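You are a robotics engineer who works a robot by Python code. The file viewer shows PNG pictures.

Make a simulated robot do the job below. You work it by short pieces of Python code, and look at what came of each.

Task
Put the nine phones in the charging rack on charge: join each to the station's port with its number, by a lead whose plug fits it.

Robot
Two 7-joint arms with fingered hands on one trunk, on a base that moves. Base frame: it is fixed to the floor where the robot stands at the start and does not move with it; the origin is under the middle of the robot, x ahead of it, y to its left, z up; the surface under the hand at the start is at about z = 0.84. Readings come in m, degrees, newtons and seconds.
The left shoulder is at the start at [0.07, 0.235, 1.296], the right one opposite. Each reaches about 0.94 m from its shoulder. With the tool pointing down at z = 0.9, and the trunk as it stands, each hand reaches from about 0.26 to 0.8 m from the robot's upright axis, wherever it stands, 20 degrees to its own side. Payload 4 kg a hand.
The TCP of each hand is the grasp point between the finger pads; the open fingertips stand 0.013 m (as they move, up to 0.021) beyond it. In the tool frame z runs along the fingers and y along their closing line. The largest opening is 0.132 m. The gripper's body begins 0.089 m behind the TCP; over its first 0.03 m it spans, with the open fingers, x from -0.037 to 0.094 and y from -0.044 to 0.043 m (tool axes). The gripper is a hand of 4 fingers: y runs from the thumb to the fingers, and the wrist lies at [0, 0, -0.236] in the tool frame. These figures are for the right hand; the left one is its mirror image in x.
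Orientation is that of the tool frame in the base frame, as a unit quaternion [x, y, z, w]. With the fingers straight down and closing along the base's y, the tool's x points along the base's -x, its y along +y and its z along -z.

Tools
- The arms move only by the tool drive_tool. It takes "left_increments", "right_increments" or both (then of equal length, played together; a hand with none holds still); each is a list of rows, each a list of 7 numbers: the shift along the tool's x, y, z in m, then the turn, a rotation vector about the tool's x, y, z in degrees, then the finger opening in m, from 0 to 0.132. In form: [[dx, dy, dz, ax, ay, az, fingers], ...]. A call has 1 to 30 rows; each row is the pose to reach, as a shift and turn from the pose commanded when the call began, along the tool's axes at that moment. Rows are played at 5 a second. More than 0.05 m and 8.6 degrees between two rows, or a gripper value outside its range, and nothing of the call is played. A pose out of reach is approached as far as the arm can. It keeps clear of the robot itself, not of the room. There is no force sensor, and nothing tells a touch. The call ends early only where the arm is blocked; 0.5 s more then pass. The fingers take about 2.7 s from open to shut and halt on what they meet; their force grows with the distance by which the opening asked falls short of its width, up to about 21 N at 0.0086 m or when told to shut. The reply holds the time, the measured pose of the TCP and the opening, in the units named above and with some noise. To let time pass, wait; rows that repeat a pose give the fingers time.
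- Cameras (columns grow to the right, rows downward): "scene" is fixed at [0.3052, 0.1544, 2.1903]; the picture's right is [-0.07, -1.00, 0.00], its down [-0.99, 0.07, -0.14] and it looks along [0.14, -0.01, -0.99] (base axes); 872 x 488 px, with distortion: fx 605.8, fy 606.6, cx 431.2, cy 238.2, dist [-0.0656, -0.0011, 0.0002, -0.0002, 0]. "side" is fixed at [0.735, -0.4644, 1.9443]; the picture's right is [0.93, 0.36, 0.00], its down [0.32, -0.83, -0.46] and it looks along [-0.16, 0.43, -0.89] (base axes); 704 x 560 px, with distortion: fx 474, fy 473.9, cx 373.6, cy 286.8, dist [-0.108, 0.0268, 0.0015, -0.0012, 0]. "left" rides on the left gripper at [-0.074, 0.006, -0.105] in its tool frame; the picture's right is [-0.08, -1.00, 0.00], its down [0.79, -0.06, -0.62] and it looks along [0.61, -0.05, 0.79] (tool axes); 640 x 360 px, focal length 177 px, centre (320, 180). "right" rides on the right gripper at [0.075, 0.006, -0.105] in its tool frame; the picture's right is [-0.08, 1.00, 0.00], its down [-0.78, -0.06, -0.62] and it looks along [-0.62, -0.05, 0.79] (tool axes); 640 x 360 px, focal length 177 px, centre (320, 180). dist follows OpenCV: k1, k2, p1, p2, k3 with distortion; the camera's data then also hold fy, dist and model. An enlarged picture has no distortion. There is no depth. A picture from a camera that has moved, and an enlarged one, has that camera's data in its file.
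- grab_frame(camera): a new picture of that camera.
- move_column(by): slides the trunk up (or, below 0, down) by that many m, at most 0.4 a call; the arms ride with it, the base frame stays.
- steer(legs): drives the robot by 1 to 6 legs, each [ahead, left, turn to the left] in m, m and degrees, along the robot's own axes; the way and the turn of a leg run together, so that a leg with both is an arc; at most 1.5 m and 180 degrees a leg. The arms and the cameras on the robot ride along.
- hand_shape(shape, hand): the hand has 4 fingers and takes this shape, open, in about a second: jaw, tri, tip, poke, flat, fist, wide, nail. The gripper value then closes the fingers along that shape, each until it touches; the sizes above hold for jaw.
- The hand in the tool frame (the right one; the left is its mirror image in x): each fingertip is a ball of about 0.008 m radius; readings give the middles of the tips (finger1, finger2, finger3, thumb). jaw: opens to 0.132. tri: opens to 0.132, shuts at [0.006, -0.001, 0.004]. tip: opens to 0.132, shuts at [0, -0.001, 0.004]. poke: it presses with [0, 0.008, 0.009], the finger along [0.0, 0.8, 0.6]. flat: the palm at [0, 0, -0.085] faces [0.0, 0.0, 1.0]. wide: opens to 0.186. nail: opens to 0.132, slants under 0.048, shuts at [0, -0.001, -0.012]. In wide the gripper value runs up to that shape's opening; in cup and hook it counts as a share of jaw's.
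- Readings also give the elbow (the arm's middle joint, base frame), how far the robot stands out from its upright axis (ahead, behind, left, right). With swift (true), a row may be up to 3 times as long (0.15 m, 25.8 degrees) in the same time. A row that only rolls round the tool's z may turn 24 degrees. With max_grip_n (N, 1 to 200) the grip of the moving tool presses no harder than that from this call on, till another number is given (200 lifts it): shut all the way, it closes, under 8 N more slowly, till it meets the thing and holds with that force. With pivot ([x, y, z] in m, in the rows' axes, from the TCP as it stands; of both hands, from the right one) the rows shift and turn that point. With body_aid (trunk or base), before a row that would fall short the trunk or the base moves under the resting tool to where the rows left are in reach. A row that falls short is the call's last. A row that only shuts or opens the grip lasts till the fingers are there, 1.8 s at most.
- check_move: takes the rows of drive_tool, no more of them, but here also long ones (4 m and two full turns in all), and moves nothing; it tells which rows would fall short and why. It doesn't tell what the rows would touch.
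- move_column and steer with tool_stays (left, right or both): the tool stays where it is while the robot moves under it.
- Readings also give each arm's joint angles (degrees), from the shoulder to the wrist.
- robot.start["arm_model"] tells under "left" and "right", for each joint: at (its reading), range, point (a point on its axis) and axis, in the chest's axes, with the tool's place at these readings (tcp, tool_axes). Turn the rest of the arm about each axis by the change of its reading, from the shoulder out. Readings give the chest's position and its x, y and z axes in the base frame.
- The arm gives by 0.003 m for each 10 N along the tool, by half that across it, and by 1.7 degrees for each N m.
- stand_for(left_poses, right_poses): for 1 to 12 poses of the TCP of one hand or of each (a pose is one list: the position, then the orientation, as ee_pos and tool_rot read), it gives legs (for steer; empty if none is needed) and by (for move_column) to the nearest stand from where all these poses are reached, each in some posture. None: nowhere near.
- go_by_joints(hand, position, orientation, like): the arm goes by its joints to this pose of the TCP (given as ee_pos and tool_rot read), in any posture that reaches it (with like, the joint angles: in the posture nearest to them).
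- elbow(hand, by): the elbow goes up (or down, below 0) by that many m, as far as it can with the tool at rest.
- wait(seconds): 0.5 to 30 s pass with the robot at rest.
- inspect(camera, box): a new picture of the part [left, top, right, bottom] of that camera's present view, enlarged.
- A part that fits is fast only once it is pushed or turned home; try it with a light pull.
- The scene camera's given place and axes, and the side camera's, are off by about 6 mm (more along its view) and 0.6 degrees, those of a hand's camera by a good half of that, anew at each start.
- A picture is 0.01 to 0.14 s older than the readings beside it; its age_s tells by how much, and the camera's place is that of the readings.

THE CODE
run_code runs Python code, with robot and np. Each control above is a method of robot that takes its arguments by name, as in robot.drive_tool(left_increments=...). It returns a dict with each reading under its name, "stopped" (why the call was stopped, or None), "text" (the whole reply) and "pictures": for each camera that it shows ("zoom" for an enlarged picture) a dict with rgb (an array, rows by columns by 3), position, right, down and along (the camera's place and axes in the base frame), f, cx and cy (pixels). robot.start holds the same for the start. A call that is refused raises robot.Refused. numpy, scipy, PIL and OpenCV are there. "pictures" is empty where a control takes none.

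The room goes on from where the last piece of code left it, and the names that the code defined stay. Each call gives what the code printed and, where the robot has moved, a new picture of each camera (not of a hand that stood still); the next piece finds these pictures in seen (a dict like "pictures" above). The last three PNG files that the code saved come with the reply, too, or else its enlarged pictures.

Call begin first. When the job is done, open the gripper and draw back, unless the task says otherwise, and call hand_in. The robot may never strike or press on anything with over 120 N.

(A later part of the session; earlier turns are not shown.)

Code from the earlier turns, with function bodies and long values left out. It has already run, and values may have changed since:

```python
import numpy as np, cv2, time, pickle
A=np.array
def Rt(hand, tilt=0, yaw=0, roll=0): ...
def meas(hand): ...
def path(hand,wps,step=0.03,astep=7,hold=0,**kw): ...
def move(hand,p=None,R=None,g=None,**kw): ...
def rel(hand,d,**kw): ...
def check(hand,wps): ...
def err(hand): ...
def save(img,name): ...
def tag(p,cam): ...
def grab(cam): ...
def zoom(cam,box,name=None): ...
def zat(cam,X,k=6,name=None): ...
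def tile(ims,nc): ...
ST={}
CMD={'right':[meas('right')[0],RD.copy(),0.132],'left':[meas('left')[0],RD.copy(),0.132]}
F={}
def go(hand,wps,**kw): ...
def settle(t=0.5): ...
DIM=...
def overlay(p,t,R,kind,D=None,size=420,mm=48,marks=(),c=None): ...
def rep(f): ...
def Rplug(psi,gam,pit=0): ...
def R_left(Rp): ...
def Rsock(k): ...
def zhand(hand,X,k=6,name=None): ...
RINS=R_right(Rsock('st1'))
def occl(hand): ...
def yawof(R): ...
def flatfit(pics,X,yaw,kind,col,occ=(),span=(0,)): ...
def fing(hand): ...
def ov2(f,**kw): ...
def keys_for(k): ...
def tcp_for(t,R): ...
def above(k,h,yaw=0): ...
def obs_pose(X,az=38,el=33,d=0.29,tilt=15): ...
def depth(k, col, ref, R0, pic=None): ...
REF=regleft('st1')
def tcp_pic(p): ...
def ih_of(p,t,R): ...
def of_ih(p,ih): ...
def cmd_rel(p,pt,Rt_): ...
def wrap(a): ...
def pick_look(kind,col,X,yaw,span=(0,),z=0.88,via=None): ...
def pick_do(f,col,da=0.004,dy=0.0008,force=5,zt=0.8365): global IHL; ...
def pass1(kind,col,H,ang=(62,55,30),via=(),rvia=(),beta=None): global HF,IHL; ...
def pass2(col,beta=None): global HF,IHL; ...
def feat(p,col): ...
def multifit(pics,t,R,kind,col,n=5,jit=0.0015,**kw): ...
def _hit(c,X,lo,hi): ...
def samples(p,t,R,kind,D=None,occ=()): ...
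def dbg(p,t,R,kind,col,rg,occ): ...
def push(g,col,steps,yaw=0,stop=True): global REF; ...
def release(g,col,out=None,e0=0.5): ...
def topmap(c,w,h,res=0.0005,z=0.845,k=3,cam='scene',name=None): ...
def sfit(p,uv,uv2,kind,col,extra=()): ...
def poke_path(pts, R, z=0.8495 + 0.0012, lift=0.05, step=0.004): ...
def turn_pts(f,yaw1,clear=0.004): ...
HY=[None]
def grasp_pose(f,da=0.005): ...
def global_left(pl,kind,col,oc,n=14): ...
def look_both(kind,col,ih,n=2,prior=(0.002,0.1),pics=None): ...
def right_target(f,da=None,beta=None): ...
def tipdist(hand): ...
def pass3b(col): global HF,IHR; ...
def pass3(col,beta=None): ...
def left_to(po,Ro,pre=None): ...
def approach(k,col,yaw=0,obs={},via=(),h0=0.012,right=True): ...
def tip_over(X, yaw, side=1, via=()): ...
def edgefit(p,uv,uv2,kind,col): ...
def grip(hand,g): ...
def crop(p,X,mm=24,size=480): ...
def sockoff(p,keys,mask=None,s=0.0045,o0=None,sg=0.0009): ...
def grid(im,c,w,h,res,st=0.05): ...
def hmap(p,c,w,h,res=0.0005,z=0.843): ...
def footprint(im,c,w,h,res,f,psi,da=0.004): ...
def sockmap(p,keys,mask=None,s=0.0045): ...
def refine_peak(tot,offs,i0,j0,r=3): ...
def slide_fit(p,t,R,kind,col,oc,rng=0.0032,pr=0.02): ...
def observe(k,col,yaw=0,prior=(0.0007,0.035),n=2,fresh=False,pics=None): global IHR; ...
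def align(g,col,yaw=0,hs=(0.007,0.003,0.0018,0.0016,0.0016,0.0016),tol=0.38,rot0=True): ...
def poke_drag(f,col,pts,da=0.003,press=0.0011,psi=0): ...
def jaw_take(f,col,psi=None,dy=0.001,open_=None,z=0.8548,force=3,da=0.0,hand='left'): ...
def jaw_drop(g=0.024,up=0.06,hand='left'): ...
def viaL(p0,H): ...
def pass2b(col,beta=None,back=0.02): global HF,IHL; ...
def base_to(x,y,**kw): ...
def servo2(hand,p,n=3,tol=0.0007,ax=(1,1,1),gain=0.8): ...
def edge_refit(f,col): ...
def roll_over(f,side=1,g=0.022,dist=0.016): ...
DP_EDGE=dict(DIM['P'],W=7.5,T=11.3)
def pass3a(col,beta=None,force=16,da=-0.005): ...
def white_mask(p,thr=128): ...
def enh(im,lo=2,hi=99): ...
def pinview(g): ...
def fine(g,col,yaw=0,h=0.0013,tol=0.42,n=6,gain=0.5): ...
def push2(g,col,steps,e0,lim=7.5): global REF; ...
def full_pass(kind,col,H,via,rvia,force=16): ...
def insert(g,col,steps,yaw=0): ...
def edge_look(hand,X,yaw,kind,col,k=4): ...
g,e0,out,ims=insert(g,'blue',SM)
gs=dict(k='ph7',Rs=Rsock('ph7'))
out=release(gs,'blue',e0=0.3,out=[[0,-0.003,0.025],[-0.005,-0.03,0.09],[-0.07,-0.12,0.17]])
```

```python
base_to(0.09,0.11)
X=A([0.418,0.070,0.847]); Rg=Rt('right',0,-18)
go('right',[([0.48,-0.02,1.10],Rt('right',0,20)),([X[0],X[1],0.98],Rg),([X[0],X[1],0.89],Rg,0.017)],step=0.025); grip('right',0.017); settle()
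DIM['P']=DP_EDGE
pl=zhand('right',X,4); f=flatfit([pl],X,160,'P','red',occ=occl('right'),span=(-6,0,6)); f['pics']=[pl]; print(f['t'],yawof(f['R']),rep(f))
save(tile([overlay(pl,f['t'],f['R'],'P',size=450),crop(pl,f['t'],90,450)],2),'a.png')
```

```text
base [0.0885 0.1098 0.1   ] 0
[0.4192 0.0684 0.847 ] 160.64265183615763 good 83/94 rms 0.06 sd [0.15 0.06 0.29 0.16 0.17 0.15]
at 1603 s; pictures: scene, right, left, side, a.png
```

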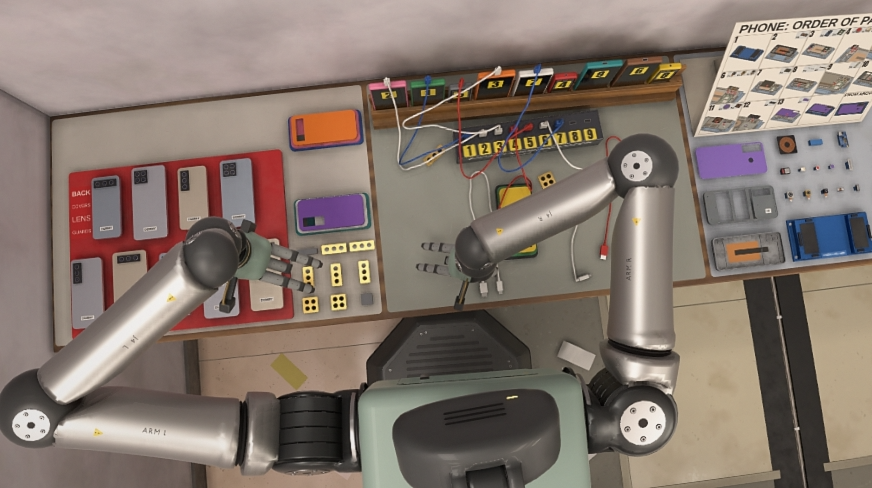

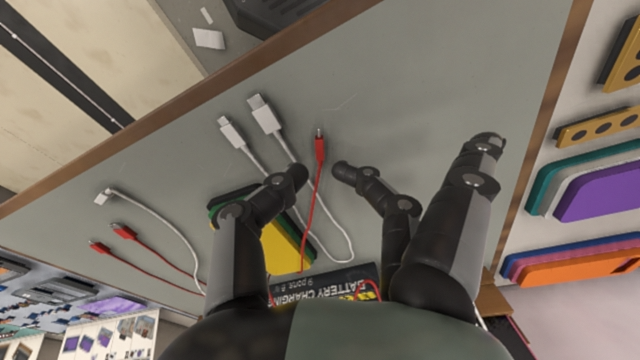

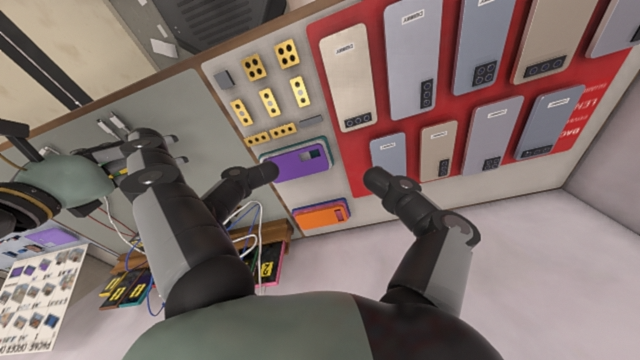

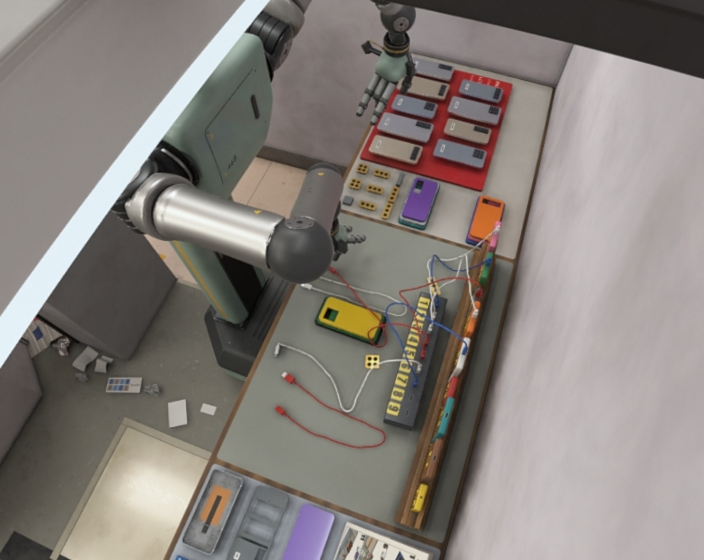

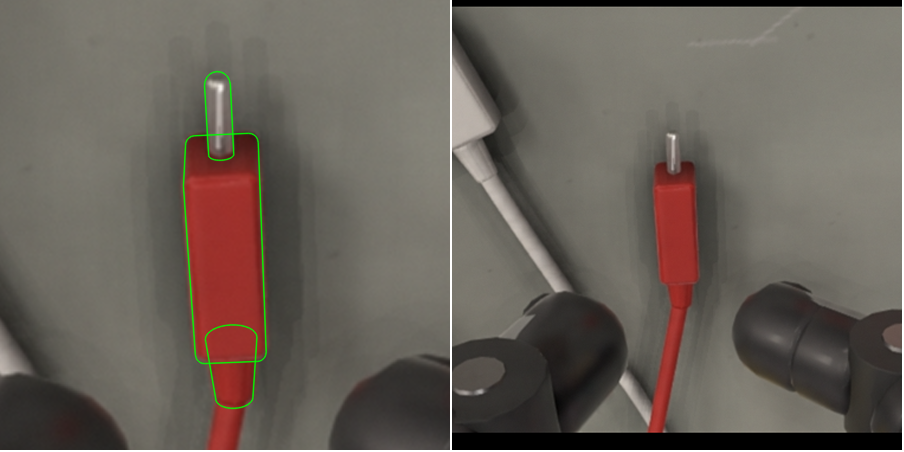

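```python
Rg=Rt('right',0,wrap(yawof(f['R'])-180)); pc,_=cmd_rel(pl,f['t']+Rg[:,1]*0.0008,Rg)
path('right',[([pc[0],pc[1],0.868],Rg)],step=0.008); tgt=f['t']+Rg[:,1]*0.0008; print(servo2('right',[tgt[0],tgt[1],0.866],ax=(1,1,0)))
path('right',[(np.r_[CMD['right'][0][:2],0.8543],Rg)],step=0.005); print(fing('right'))
move('right',g=0.0,hold=3,max_grip_n=4); print(ST['r']['right_fingertips'])
ims=[crop(zhand('right',f['t'],5),f['t'],60,400)]
d=tipdist('right'); print(d)
if 0.018<d<0.027:
    P=CMD['right'][0].copy()
    go('right',[(P+[0,0,0.005],Rg),([0.44,0.095,0.8593],Rt('right',0,-12)),([0.45,0.123,0.8593],Rt('right',0,-3)),([0.45,0.123,0.8545],None)],step=0.006,astep=5); print(fing('right'))
    X=meas('right')[0].copy(); X[2]=0.847; ims.append(crop(zhand('right',X,5),X,60,400))
    jaw_drop(0.019,0.03,hand='right'); ims.append(crop(zhand('right',X,3),X,100,400))
save(tile(ims,3),'a.png')
```

```text
[ 1.3909 -0.3492 -2.4   ]
pos [0.4181, 0.0696, 0.8546] f2 [0.0005, 0.0158, 0.0048] th [0.0002, -0.0181, 0.0037] gap 0.0177
[[0.023, 0.0908, -0.0033], [0.0008, 0.0106, 0.0053], [-0.0224, 0.0903, -0.0021], [0.0005, -0.0111, 0.003]]
0.0217
pos [0.4512, 0.1229, 0.8548] f2 [0.0008, 0.0106, 0.0053] th [-0.0005, -0.0102, 0.0041] gap 0.0041
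at 1614 s; pictures: scene, right, side, a.png
```

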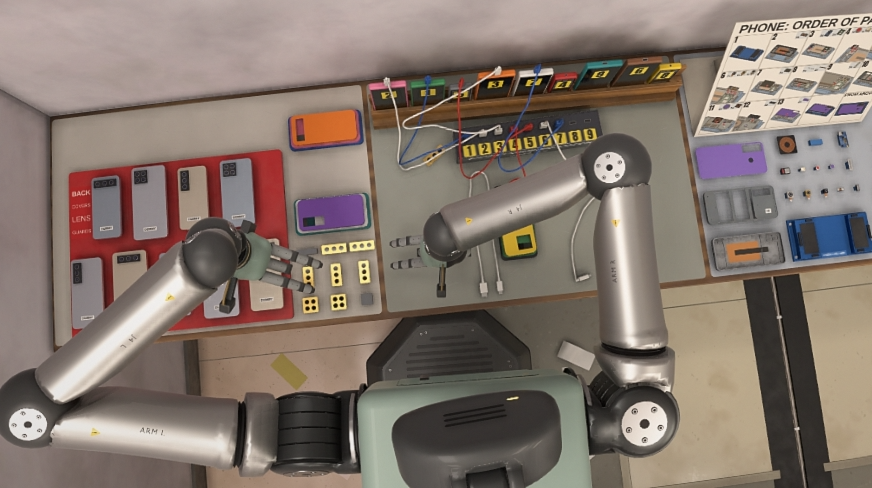

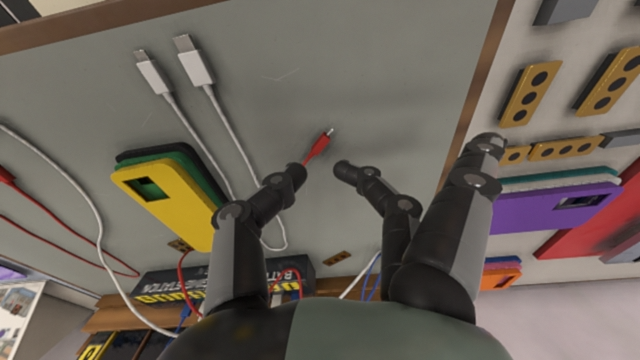

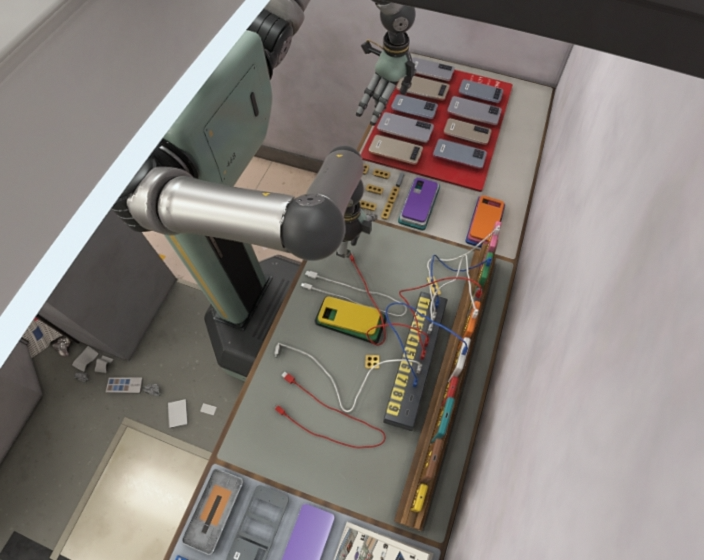

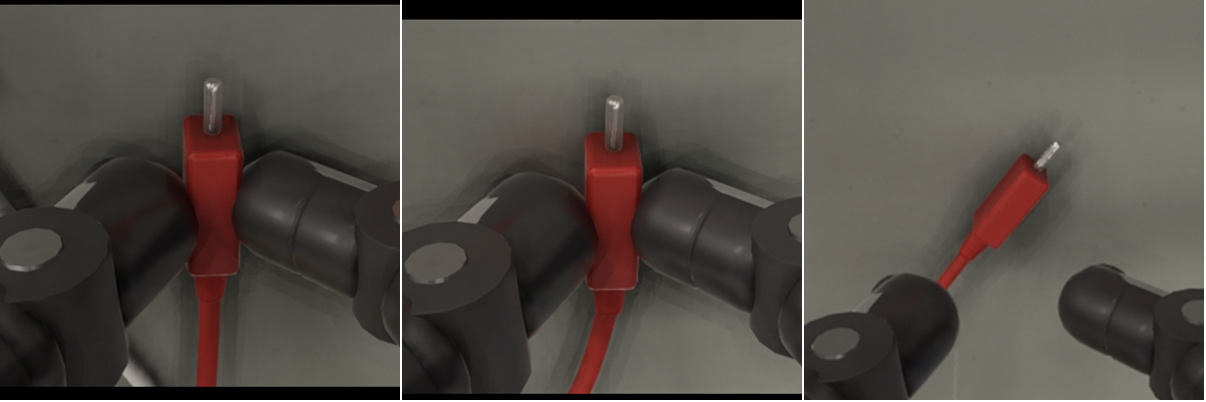

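```python
go('right',[([0.45,0.10,1.0],Rt('right',0,5)),([0.52,-0.14,1.16],RINS,0.024)])
grip('left',0.019)
f=pick_look('P','red',[0.449,0.122,0.847],140,span=(-8,0,8),via=[([0.44,0.20,1.05],Rt('left',0,-30))])
c=(0.42,0.08); im0=hmap(grab('left'),c,0.22,0.18,0.0004)
ims=[overlay(f['pics'][0],f['t'],f['R'],'P',size=450)]
for psi in(-28,-40,-52): ims.append(footprint(im0.copy(),c,0.22,0.18,0.0004,f,psi))
save(tile(ims,2),'a.png')
```

```text
plug [0.4524 0.1231 0.8474] 135.3 good 83/95 rms 0.10 sd [0.14 0.09 0.29 0.16 0.17 0.18]
at 1626 s; pictures: scene, right, left, side, a.png
```

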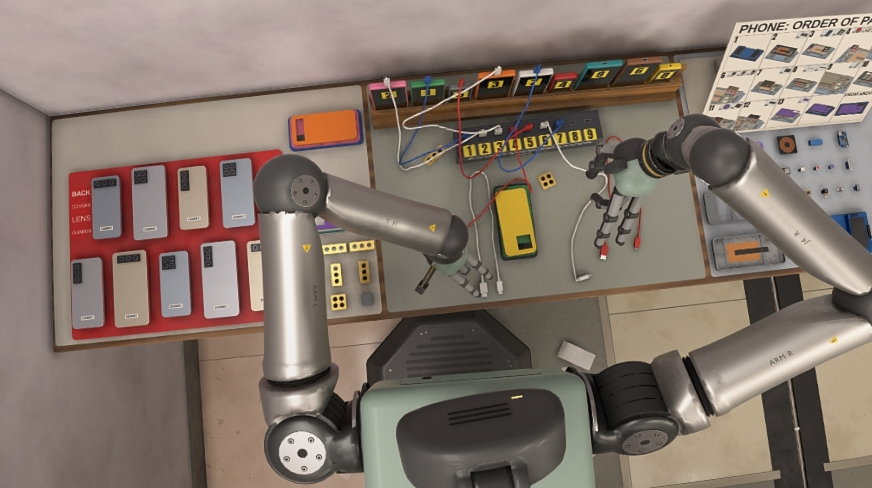

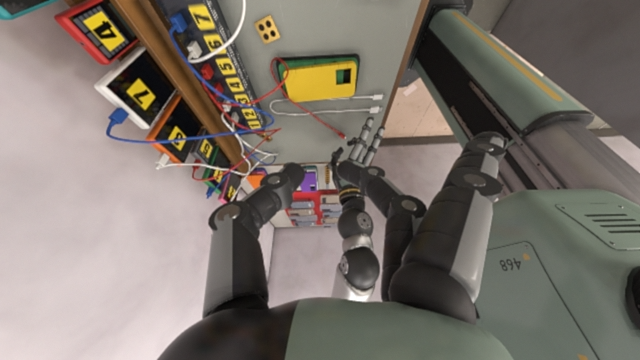

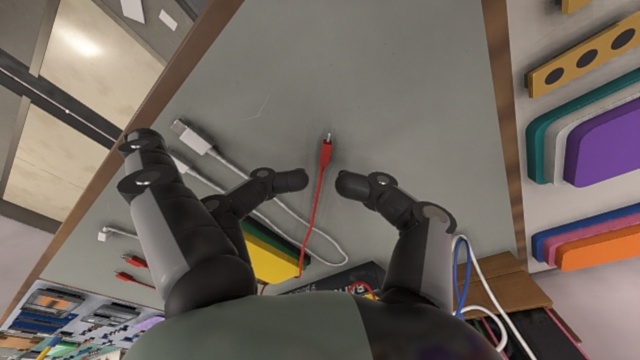

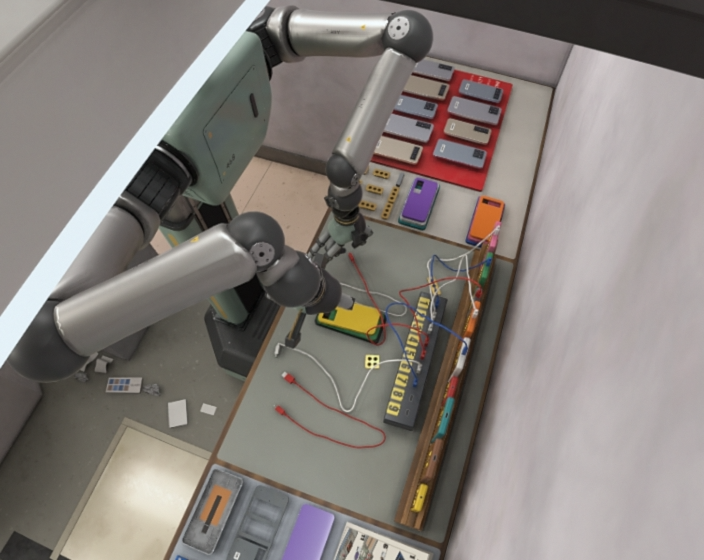

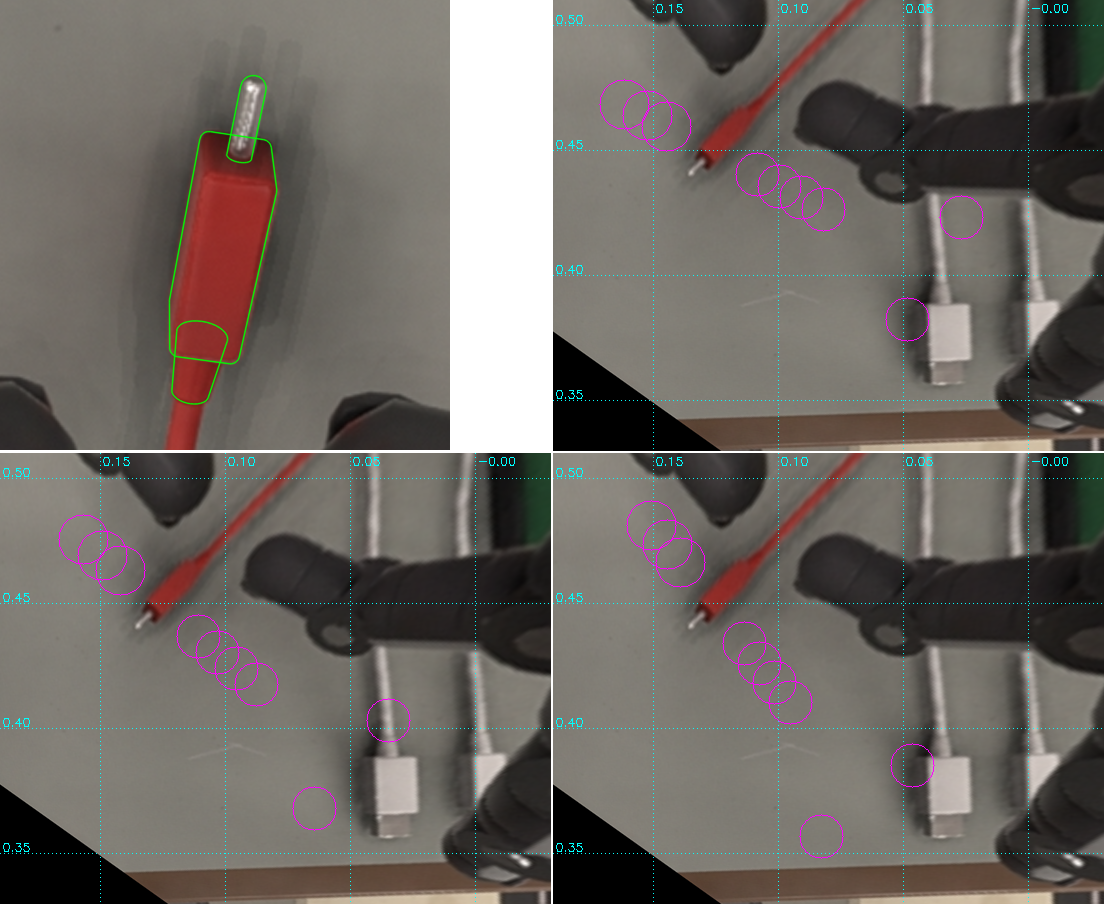

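```python
HY[0]=-55
ims=pick_do(f,'red',zt=0.836); HY[0]=None; save(tile(ims,2),'a.png')
```

```text
fine [-1.4988 -1.0212] good 76/91 rms 0.11 sd [0.1  0.14 0.28 0.17 0.17 0.17] zerr 0.5
pos [0.4464, 0.1255, 0.8376] f2 [-0.0001, 0.0169, -0.0107] th [-0.0001, -0.0177, -0.0134] gap 0.0179
pos [0.4465, 0.1249, 0.8536] f2 [-0.0007, 0.0084, -0.0113] th [-0.0005, -0.0135, -0.0127] gap 0.0043
in hand [ 5.956  -2.0473 -9.5494] [-2.4  0.2  4. ] good 70/74 rms 0.04 sd [0.3  0.38 0.69 0.59 0.86 0.18]
at 1632 s; pictures: scene, left, side, a.png
```

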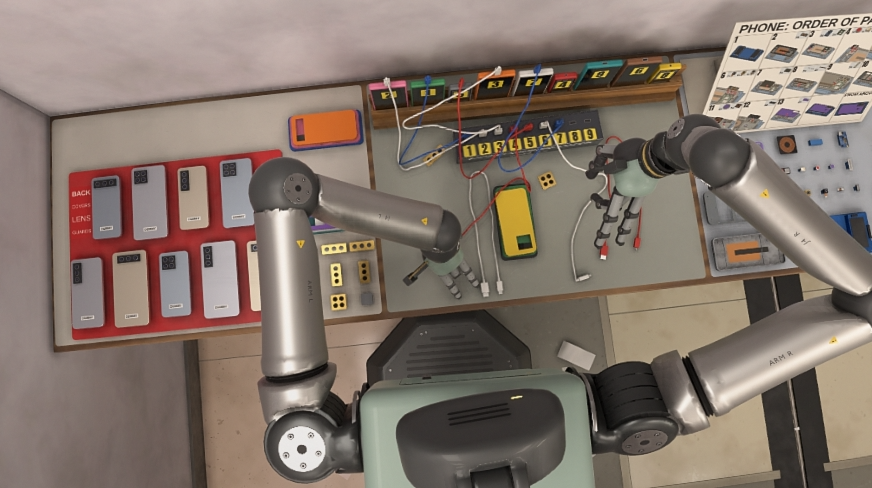

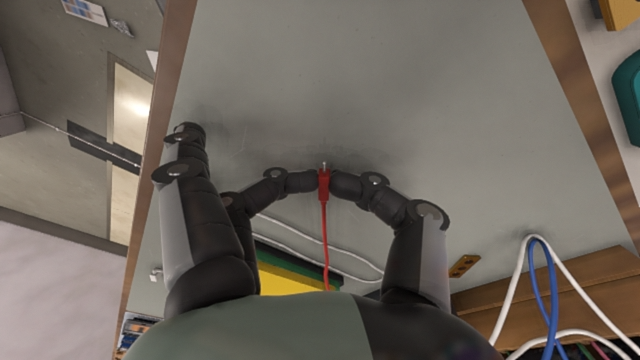

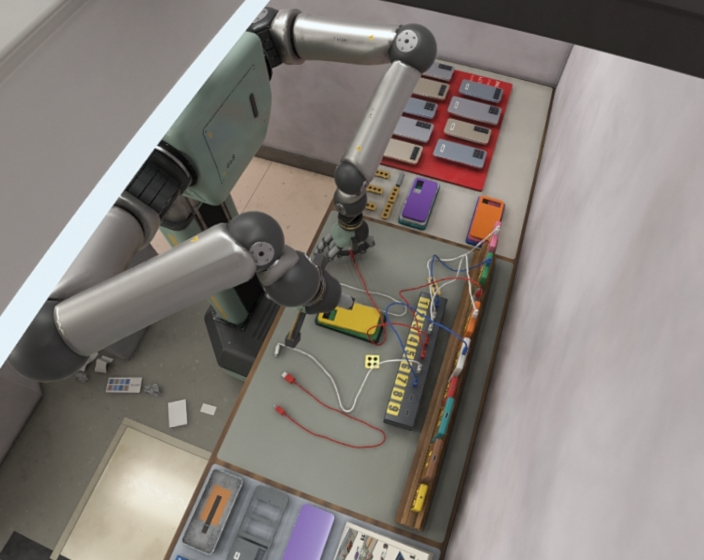

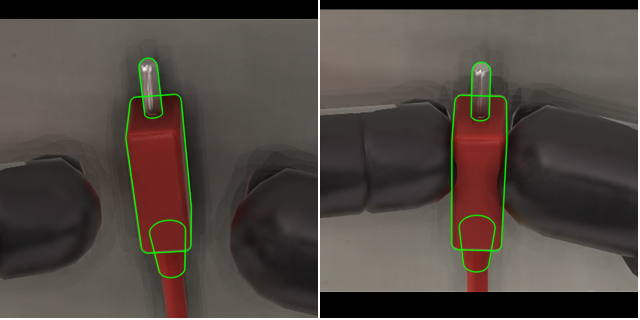

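```python
go('left',[([0.47,0.10,0.92],Rt('left',0,-45)),([0.49,0.08,0.99],Rt('left',0,-35))],step=0.012,astep=4); print(fing('left'))
base_to(0.08,-0.05); print(fing('left'))
a=zat('side',[0.60,-0.05,0.90],2.6)['rgb']
base_to(0.07,-0.21); print(fing('left'))
b=zat('side',[0.60,-0.10,0.90],2.6)['rgb']
save(tile([a,b],2),'a.png')
```

```text
pos [0.4895, 0.0794, 0.9897] f2 [-0.0007, 0.0084, -0.0113] th [-0.0005, -0.0135, -0.0127] gap 0.0043
base [ 0.0814 -0.0466 -0.1   ] 0
pos [0.4801, -0.081, 0.9902] f2 [-0.0007, 0.0084, -0.0113] th [-0.0005, -0.0135, -0.0127] gap 0.0043
base [ 0.073  -0.2119 -0.2   ] 0
pos [0.4706, -0.2432, 0.992] f2 [-0.0004, 0.0089, -0.0106] th [-0.0005, -0.0135, -0.0127] gap 0.0035
at 1642 s; pictures: scene, right, left, side, a.png
```

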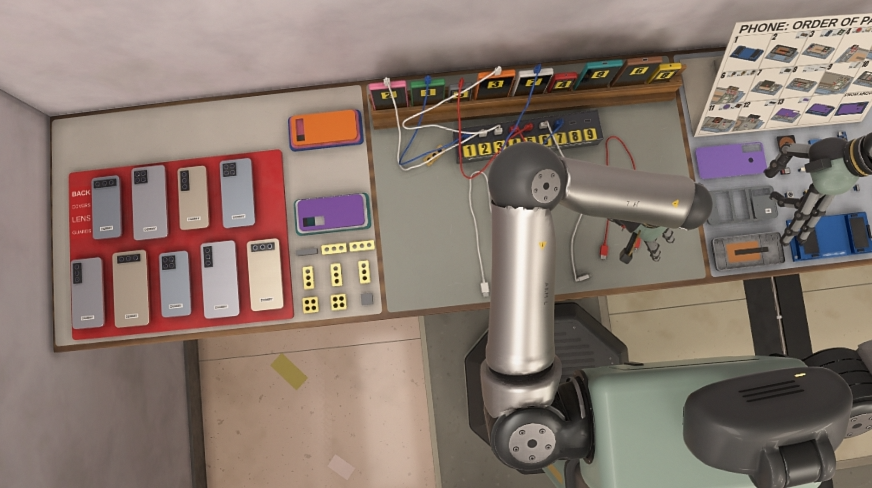

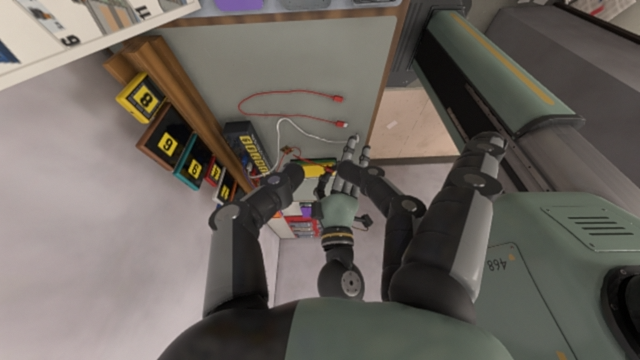

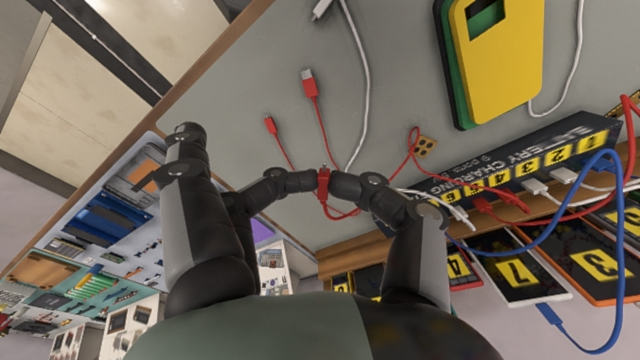

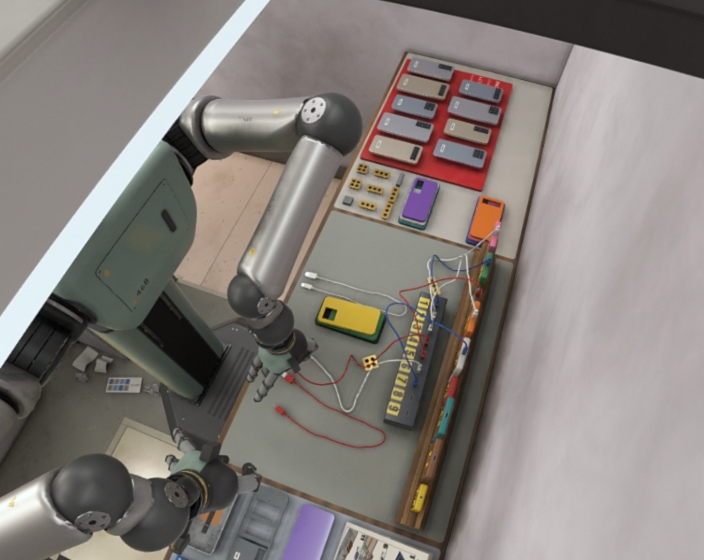

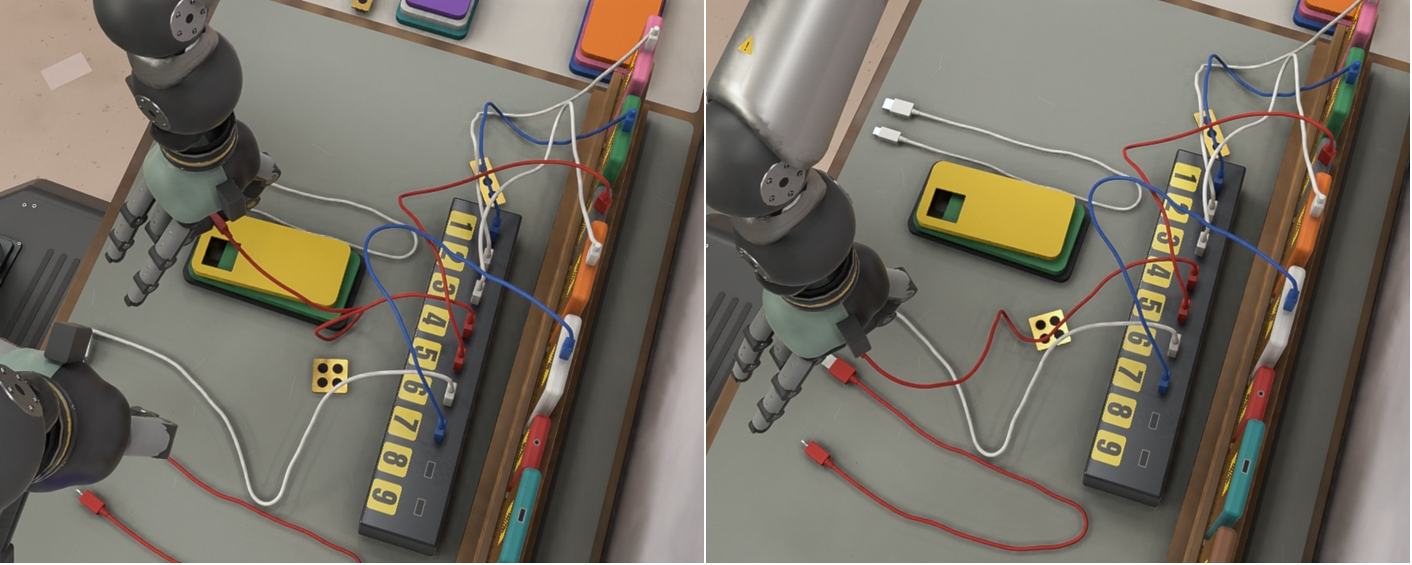

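```python
X=A([0.609,-0.128,0.845])
ps=zat('side',X,6); pl=zhand('left',X,4)
c=(0.609,-0.128)
a=hmap(ps,c,0.12,0.12,0.00025,z=0.845); b=hmap(pl,c,0.12,0.12,0.00025,z=0.845)
d=hmap(robot.start['pictures']['side'] if False else tag(dict(robot.start['pictures']['side']),'side'),c,0.12,0.12,0.00025,z=0.845)
save(tile([d,a,b],3),'a.png'); save(pl['rgb'],'b.png')
```

```text
at 1642 s; pictures: a.png, b.png
```

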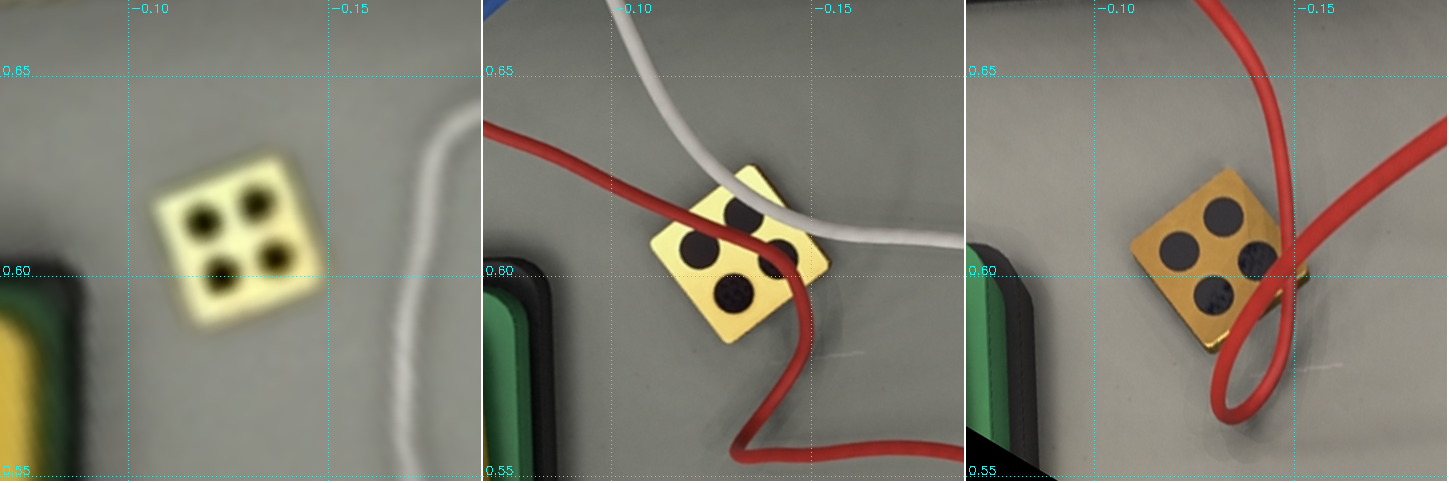

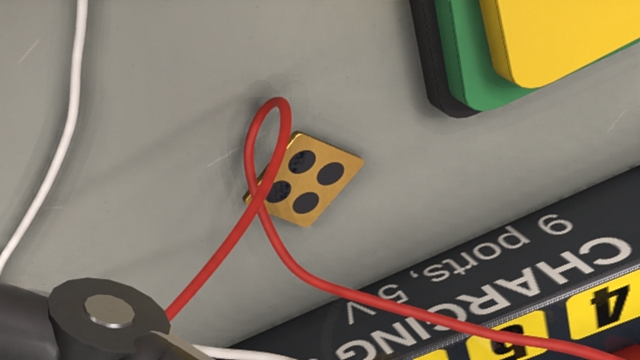

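```python
go('left',[([0.47,-0.245,1.10],Rt('left',0,-45))],step=0.012,astep=4)
H=A([0.585,-0.17,1.19])
via=[([0.50,-0.22,1.14],Rt('left',0,-80)),(H+[-0.02,0.0,-0.02],R_left(Rplug(70,30,15)))]
print(check('left',via+[(H,R_left(Rplug(62,55,30)))]))
a=zat('side',[0.60,-0.10,0.90],2.6)['rgb']; save(a,'b.png')
```

```text
every row is in reach
left fingertips at the last pose, as now bent (base frame): [[0.536, -0.163, 1.116], [0.573, -0.166, 1.187], [0.51, -0.196, 1.137], [0.587, -0.162, 1.204]]
at 1645 s; pictures: scene, left, side, b.png
```

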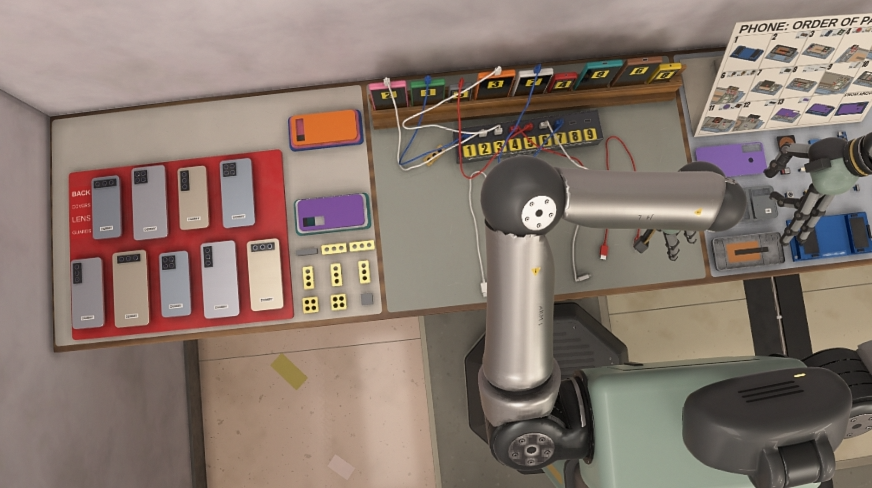

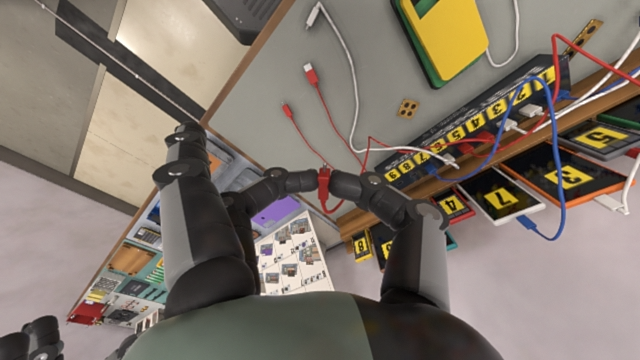

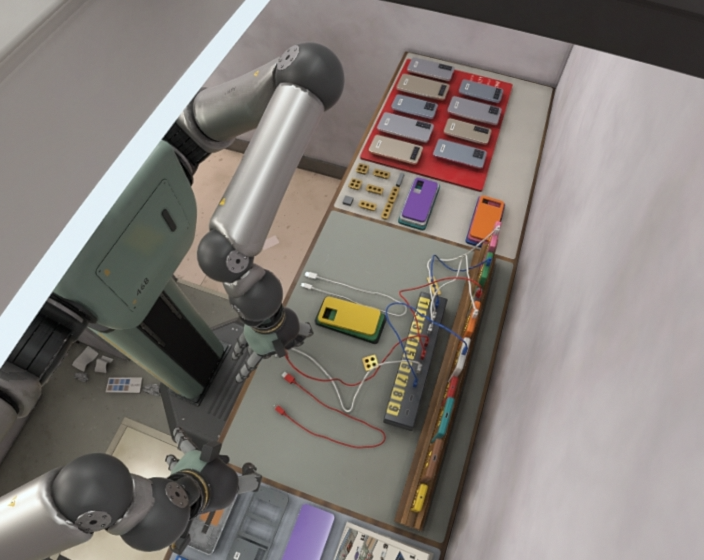

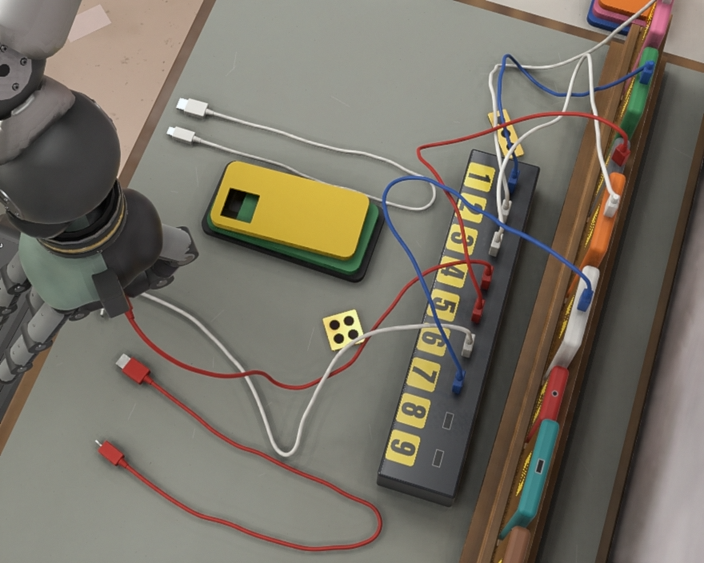

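```python
a=zat('side',[0.60,-0.15,0.87],6)['rgb']; b=zhand('left',[0.62,-0.17,0.88],3)['rgb']
save(a,'a.png'); save(b,'b.png'); save(zhand('right',[0.62,-0.17,0.88],3)['rgb'] if False else zoom('right',[200,60,420,200])['rgb'],'c.png')
```

```text
at 1645 s; pictures: a.png, b.png, c.png
```

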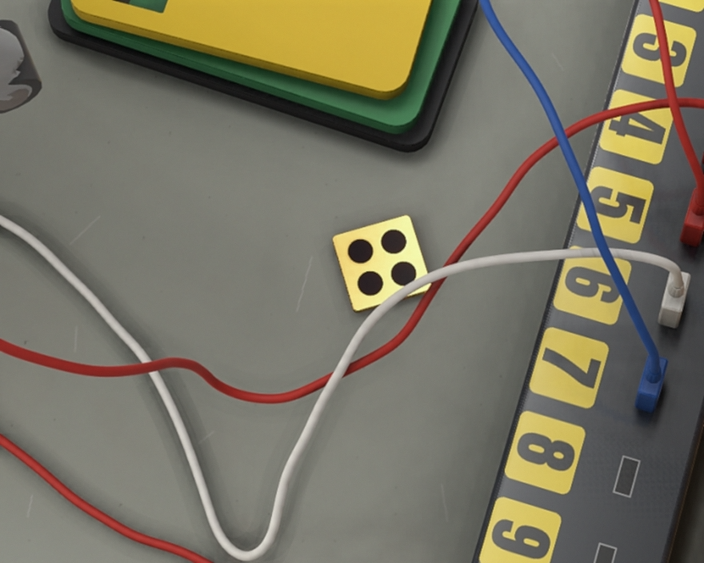

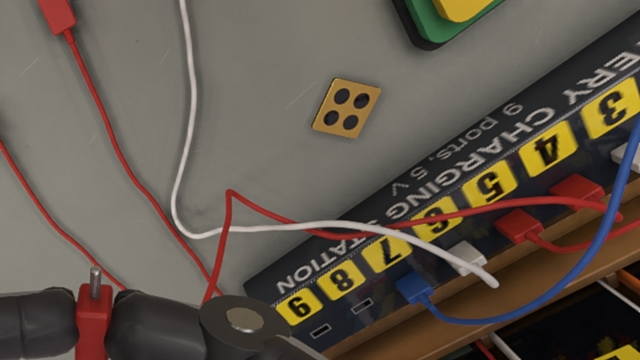

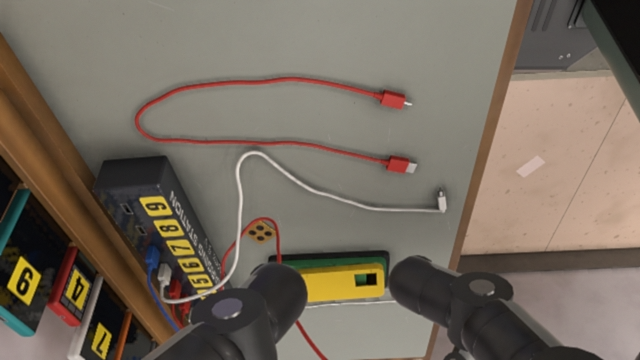

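```python
ims,okp=full_pass('P','red',H,via,[(H+[-0.02,-0.25,0.04],RINS)],force=14); print(okp); save(tile(ims,2),'a.png')
```

```text
pos [0.586, -0.1709, 1.1892] f2 [-0.0002, 0.0079, -0.0105] th [-0.0005, -0.0135, -0.0127] gap 0.0034
good 105/125 rms 0.08 sd [0.58 0.69 0.67 0.59 0.31 0.2 ] [ 6.1199 -2.0435 -7.9281] [-5.6 -6.7  2.2] [-0.6735 -0.5765  0.4156]
good 107/124 rms 0.08 sd [0.57 0.67 0.62 0.64 0.37 0.24] [ 6.0737 -2.0426 -7.8378] [-2.7 -8.   1.1] [ 1.2993 -0.6888 -0.0946]
to go [ 0.1912  2.3463 22.6127] [2.1809 1.2974 2.1891]
left over [ 0.2745 -0.1418 -0.0557]
pos [0.5815, -0.1779, 1.2014] f2 [-0.0009, 0.0099, 0.0047] th [0.0011, -0.0146, 0.0041] gap 0.0067
pos [0.5815, -0.1779, 1.2015] f2 [-0.0009, 0.0099, 0.0047] th [0.0011, -0.0146, 0.0041] gap 0.0066
right holds good 116/146 rms 0.09 sd [0.72 0.94 0.75 0.69 0.16 0.24] [-0.6029 -1.0824  8.6537] [ 0.1 -3.4  0.3]
True
at 1663 s; pictures: scene, right, left, side, a.png
```

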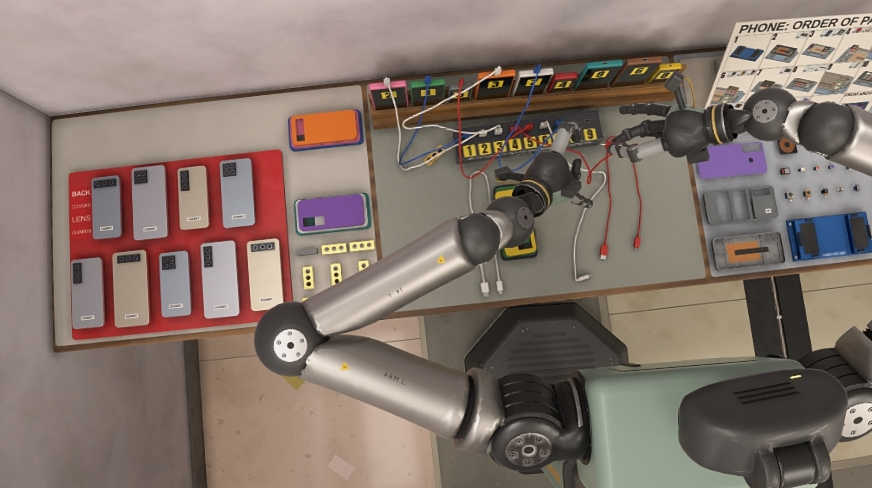

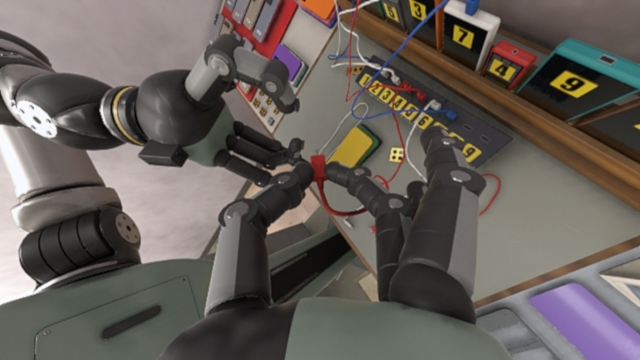

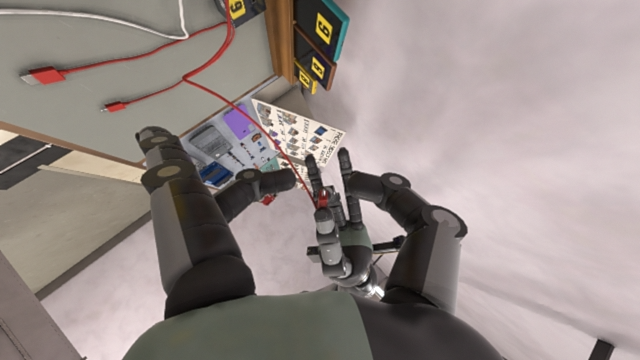

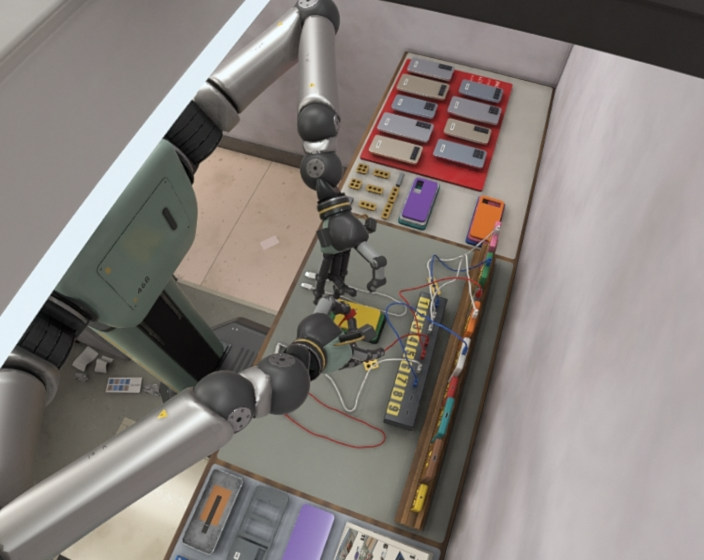

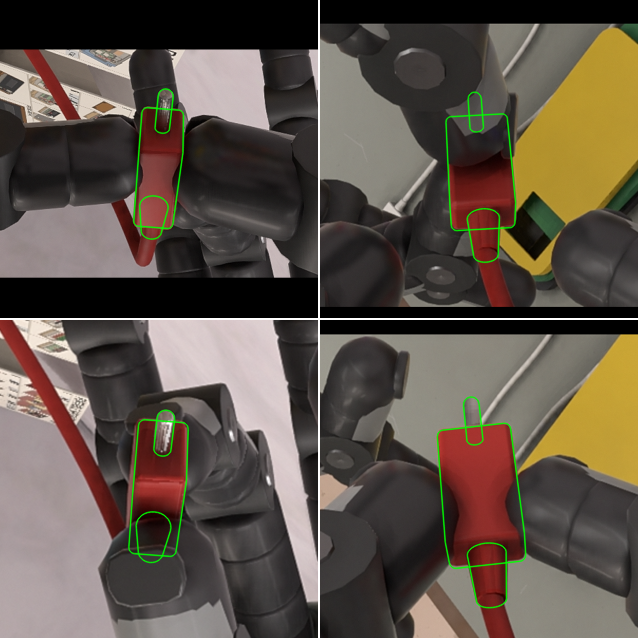

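```python
go('left',[(CMD['left'][0]+[-0.02,0.04,0],None,0.06)])
base_to(0.09,-0.16,tool_stays='right')
go('left',[(CMD['left'][0]+[-0.015,0.04,0.0],None,0.06)])
k='ph4'; YW=-28
pt,Rtg=tcp_for(*above(k,0.03,YW)); print(pt)
go('right',[([0.70,-0.19,1.17],Rtg),([pt[0],pt[1],1.13],Rtg),(pt+[0,0,0.03],Rtg)],step=0.015,astep=5); print(fing('right'))
po,Ro=obs_pose(F[k]+[0,0,0.015],az=63,el=36,d=0.365,tilt=20); print(po)
left_to(po,Ro); settle()
save(zhand('left',F[k]+[0,0,0.04],2.5)['rgb'],'a.png'); save(zat('side',F[k],4)['rgb'],'b.png')
```

```text
base [ 0.0826 -0.161  -0.1   ] 0
[ 0.7983 -0.1644  1.0395]
pos [0.7957, -0.1653, 1.0725] f2 [-0.0009, 0.0099, 0.0047] th [-0.0003, -0.0134, 0.0036] gap 0.0066
[0.7195 0.0103 1.1379]
at 1683 s; pictures: scene, right, left, side, a.png, b.png
```

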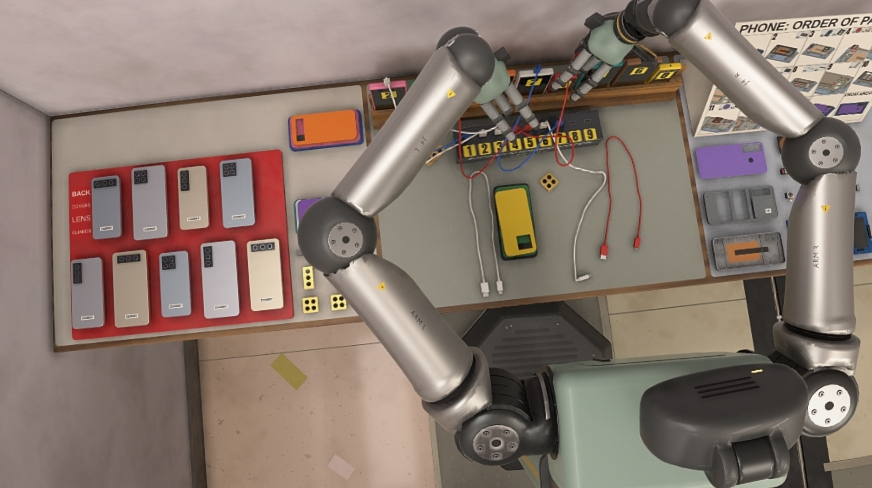

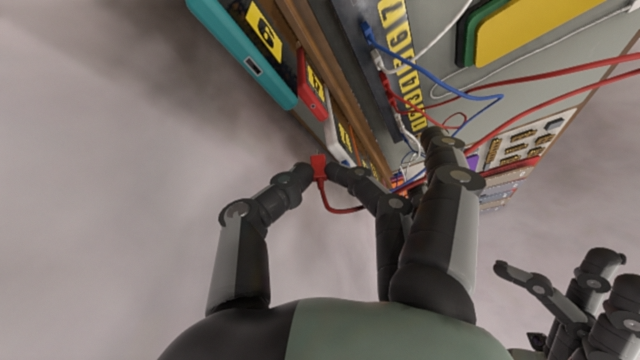

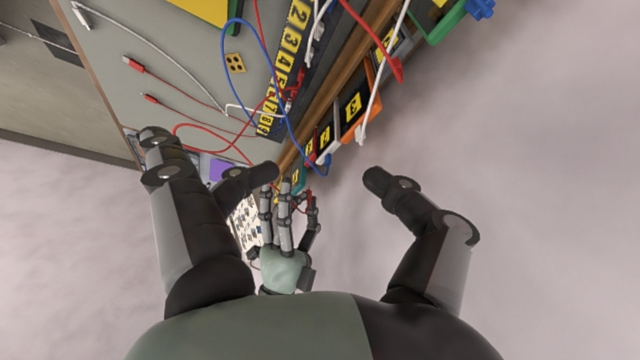

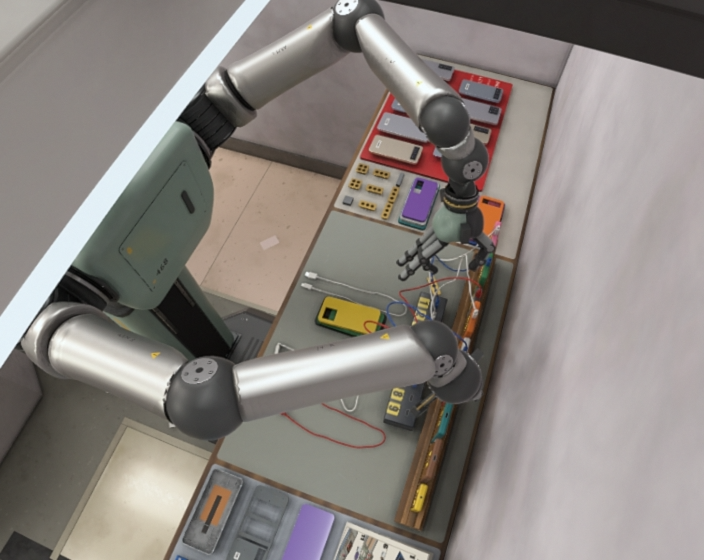

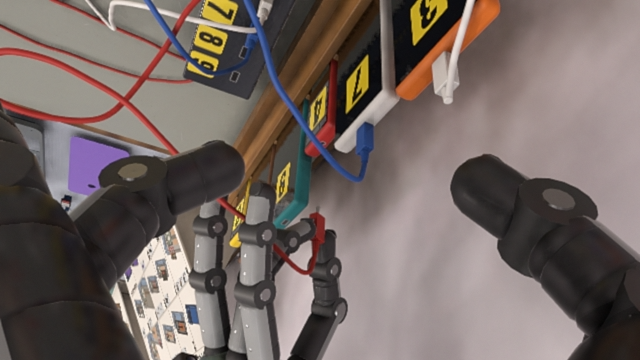

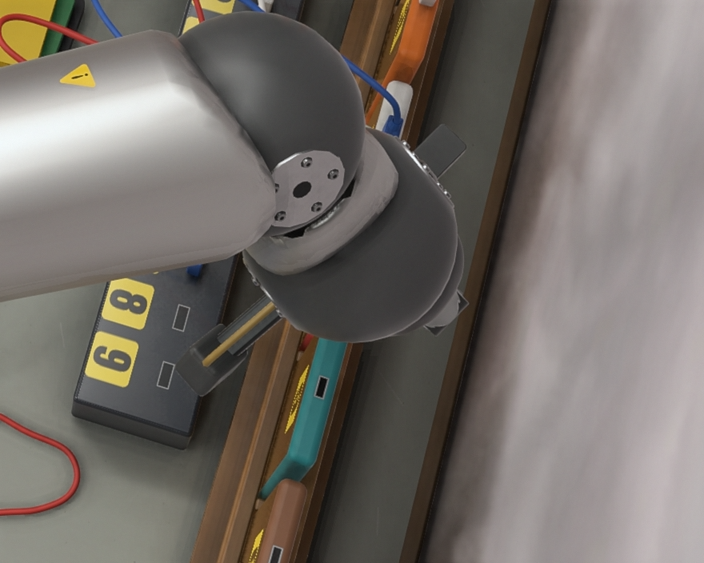

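```python
po,Ro=obs_pose(F[k]+[0,0,0.015],az=56,el=40,d=0.36,tilt=18); print(po)
go('left',[(po,Ro)],step=0.015)
go('right',[(pt,Rtg)],step=0.008); settle(); print(fing('right'),err('right'))
a=zhand('left',F[k]+[0,0,0.03],3.5)['rgb']; b=zhand('right',F[k]+[0,0,0.03],2)['rgb']
save(tile([a,b],2),'a.png')
```

```text
[ 0.7086 -0.0148  1.1511]
pos [0.7976, -0.1643, 1.0415] f2 [-0.0009, 0.0099, 0.0047] th [-0.0003, -0.0134, 0.0036] gap 0.0066 (array([-0.7,  0.1,  2. ]), array([ 0.21, -0.04,  0.08]))
at 1687 s; pictures: scene, right, left, side, a.png
```

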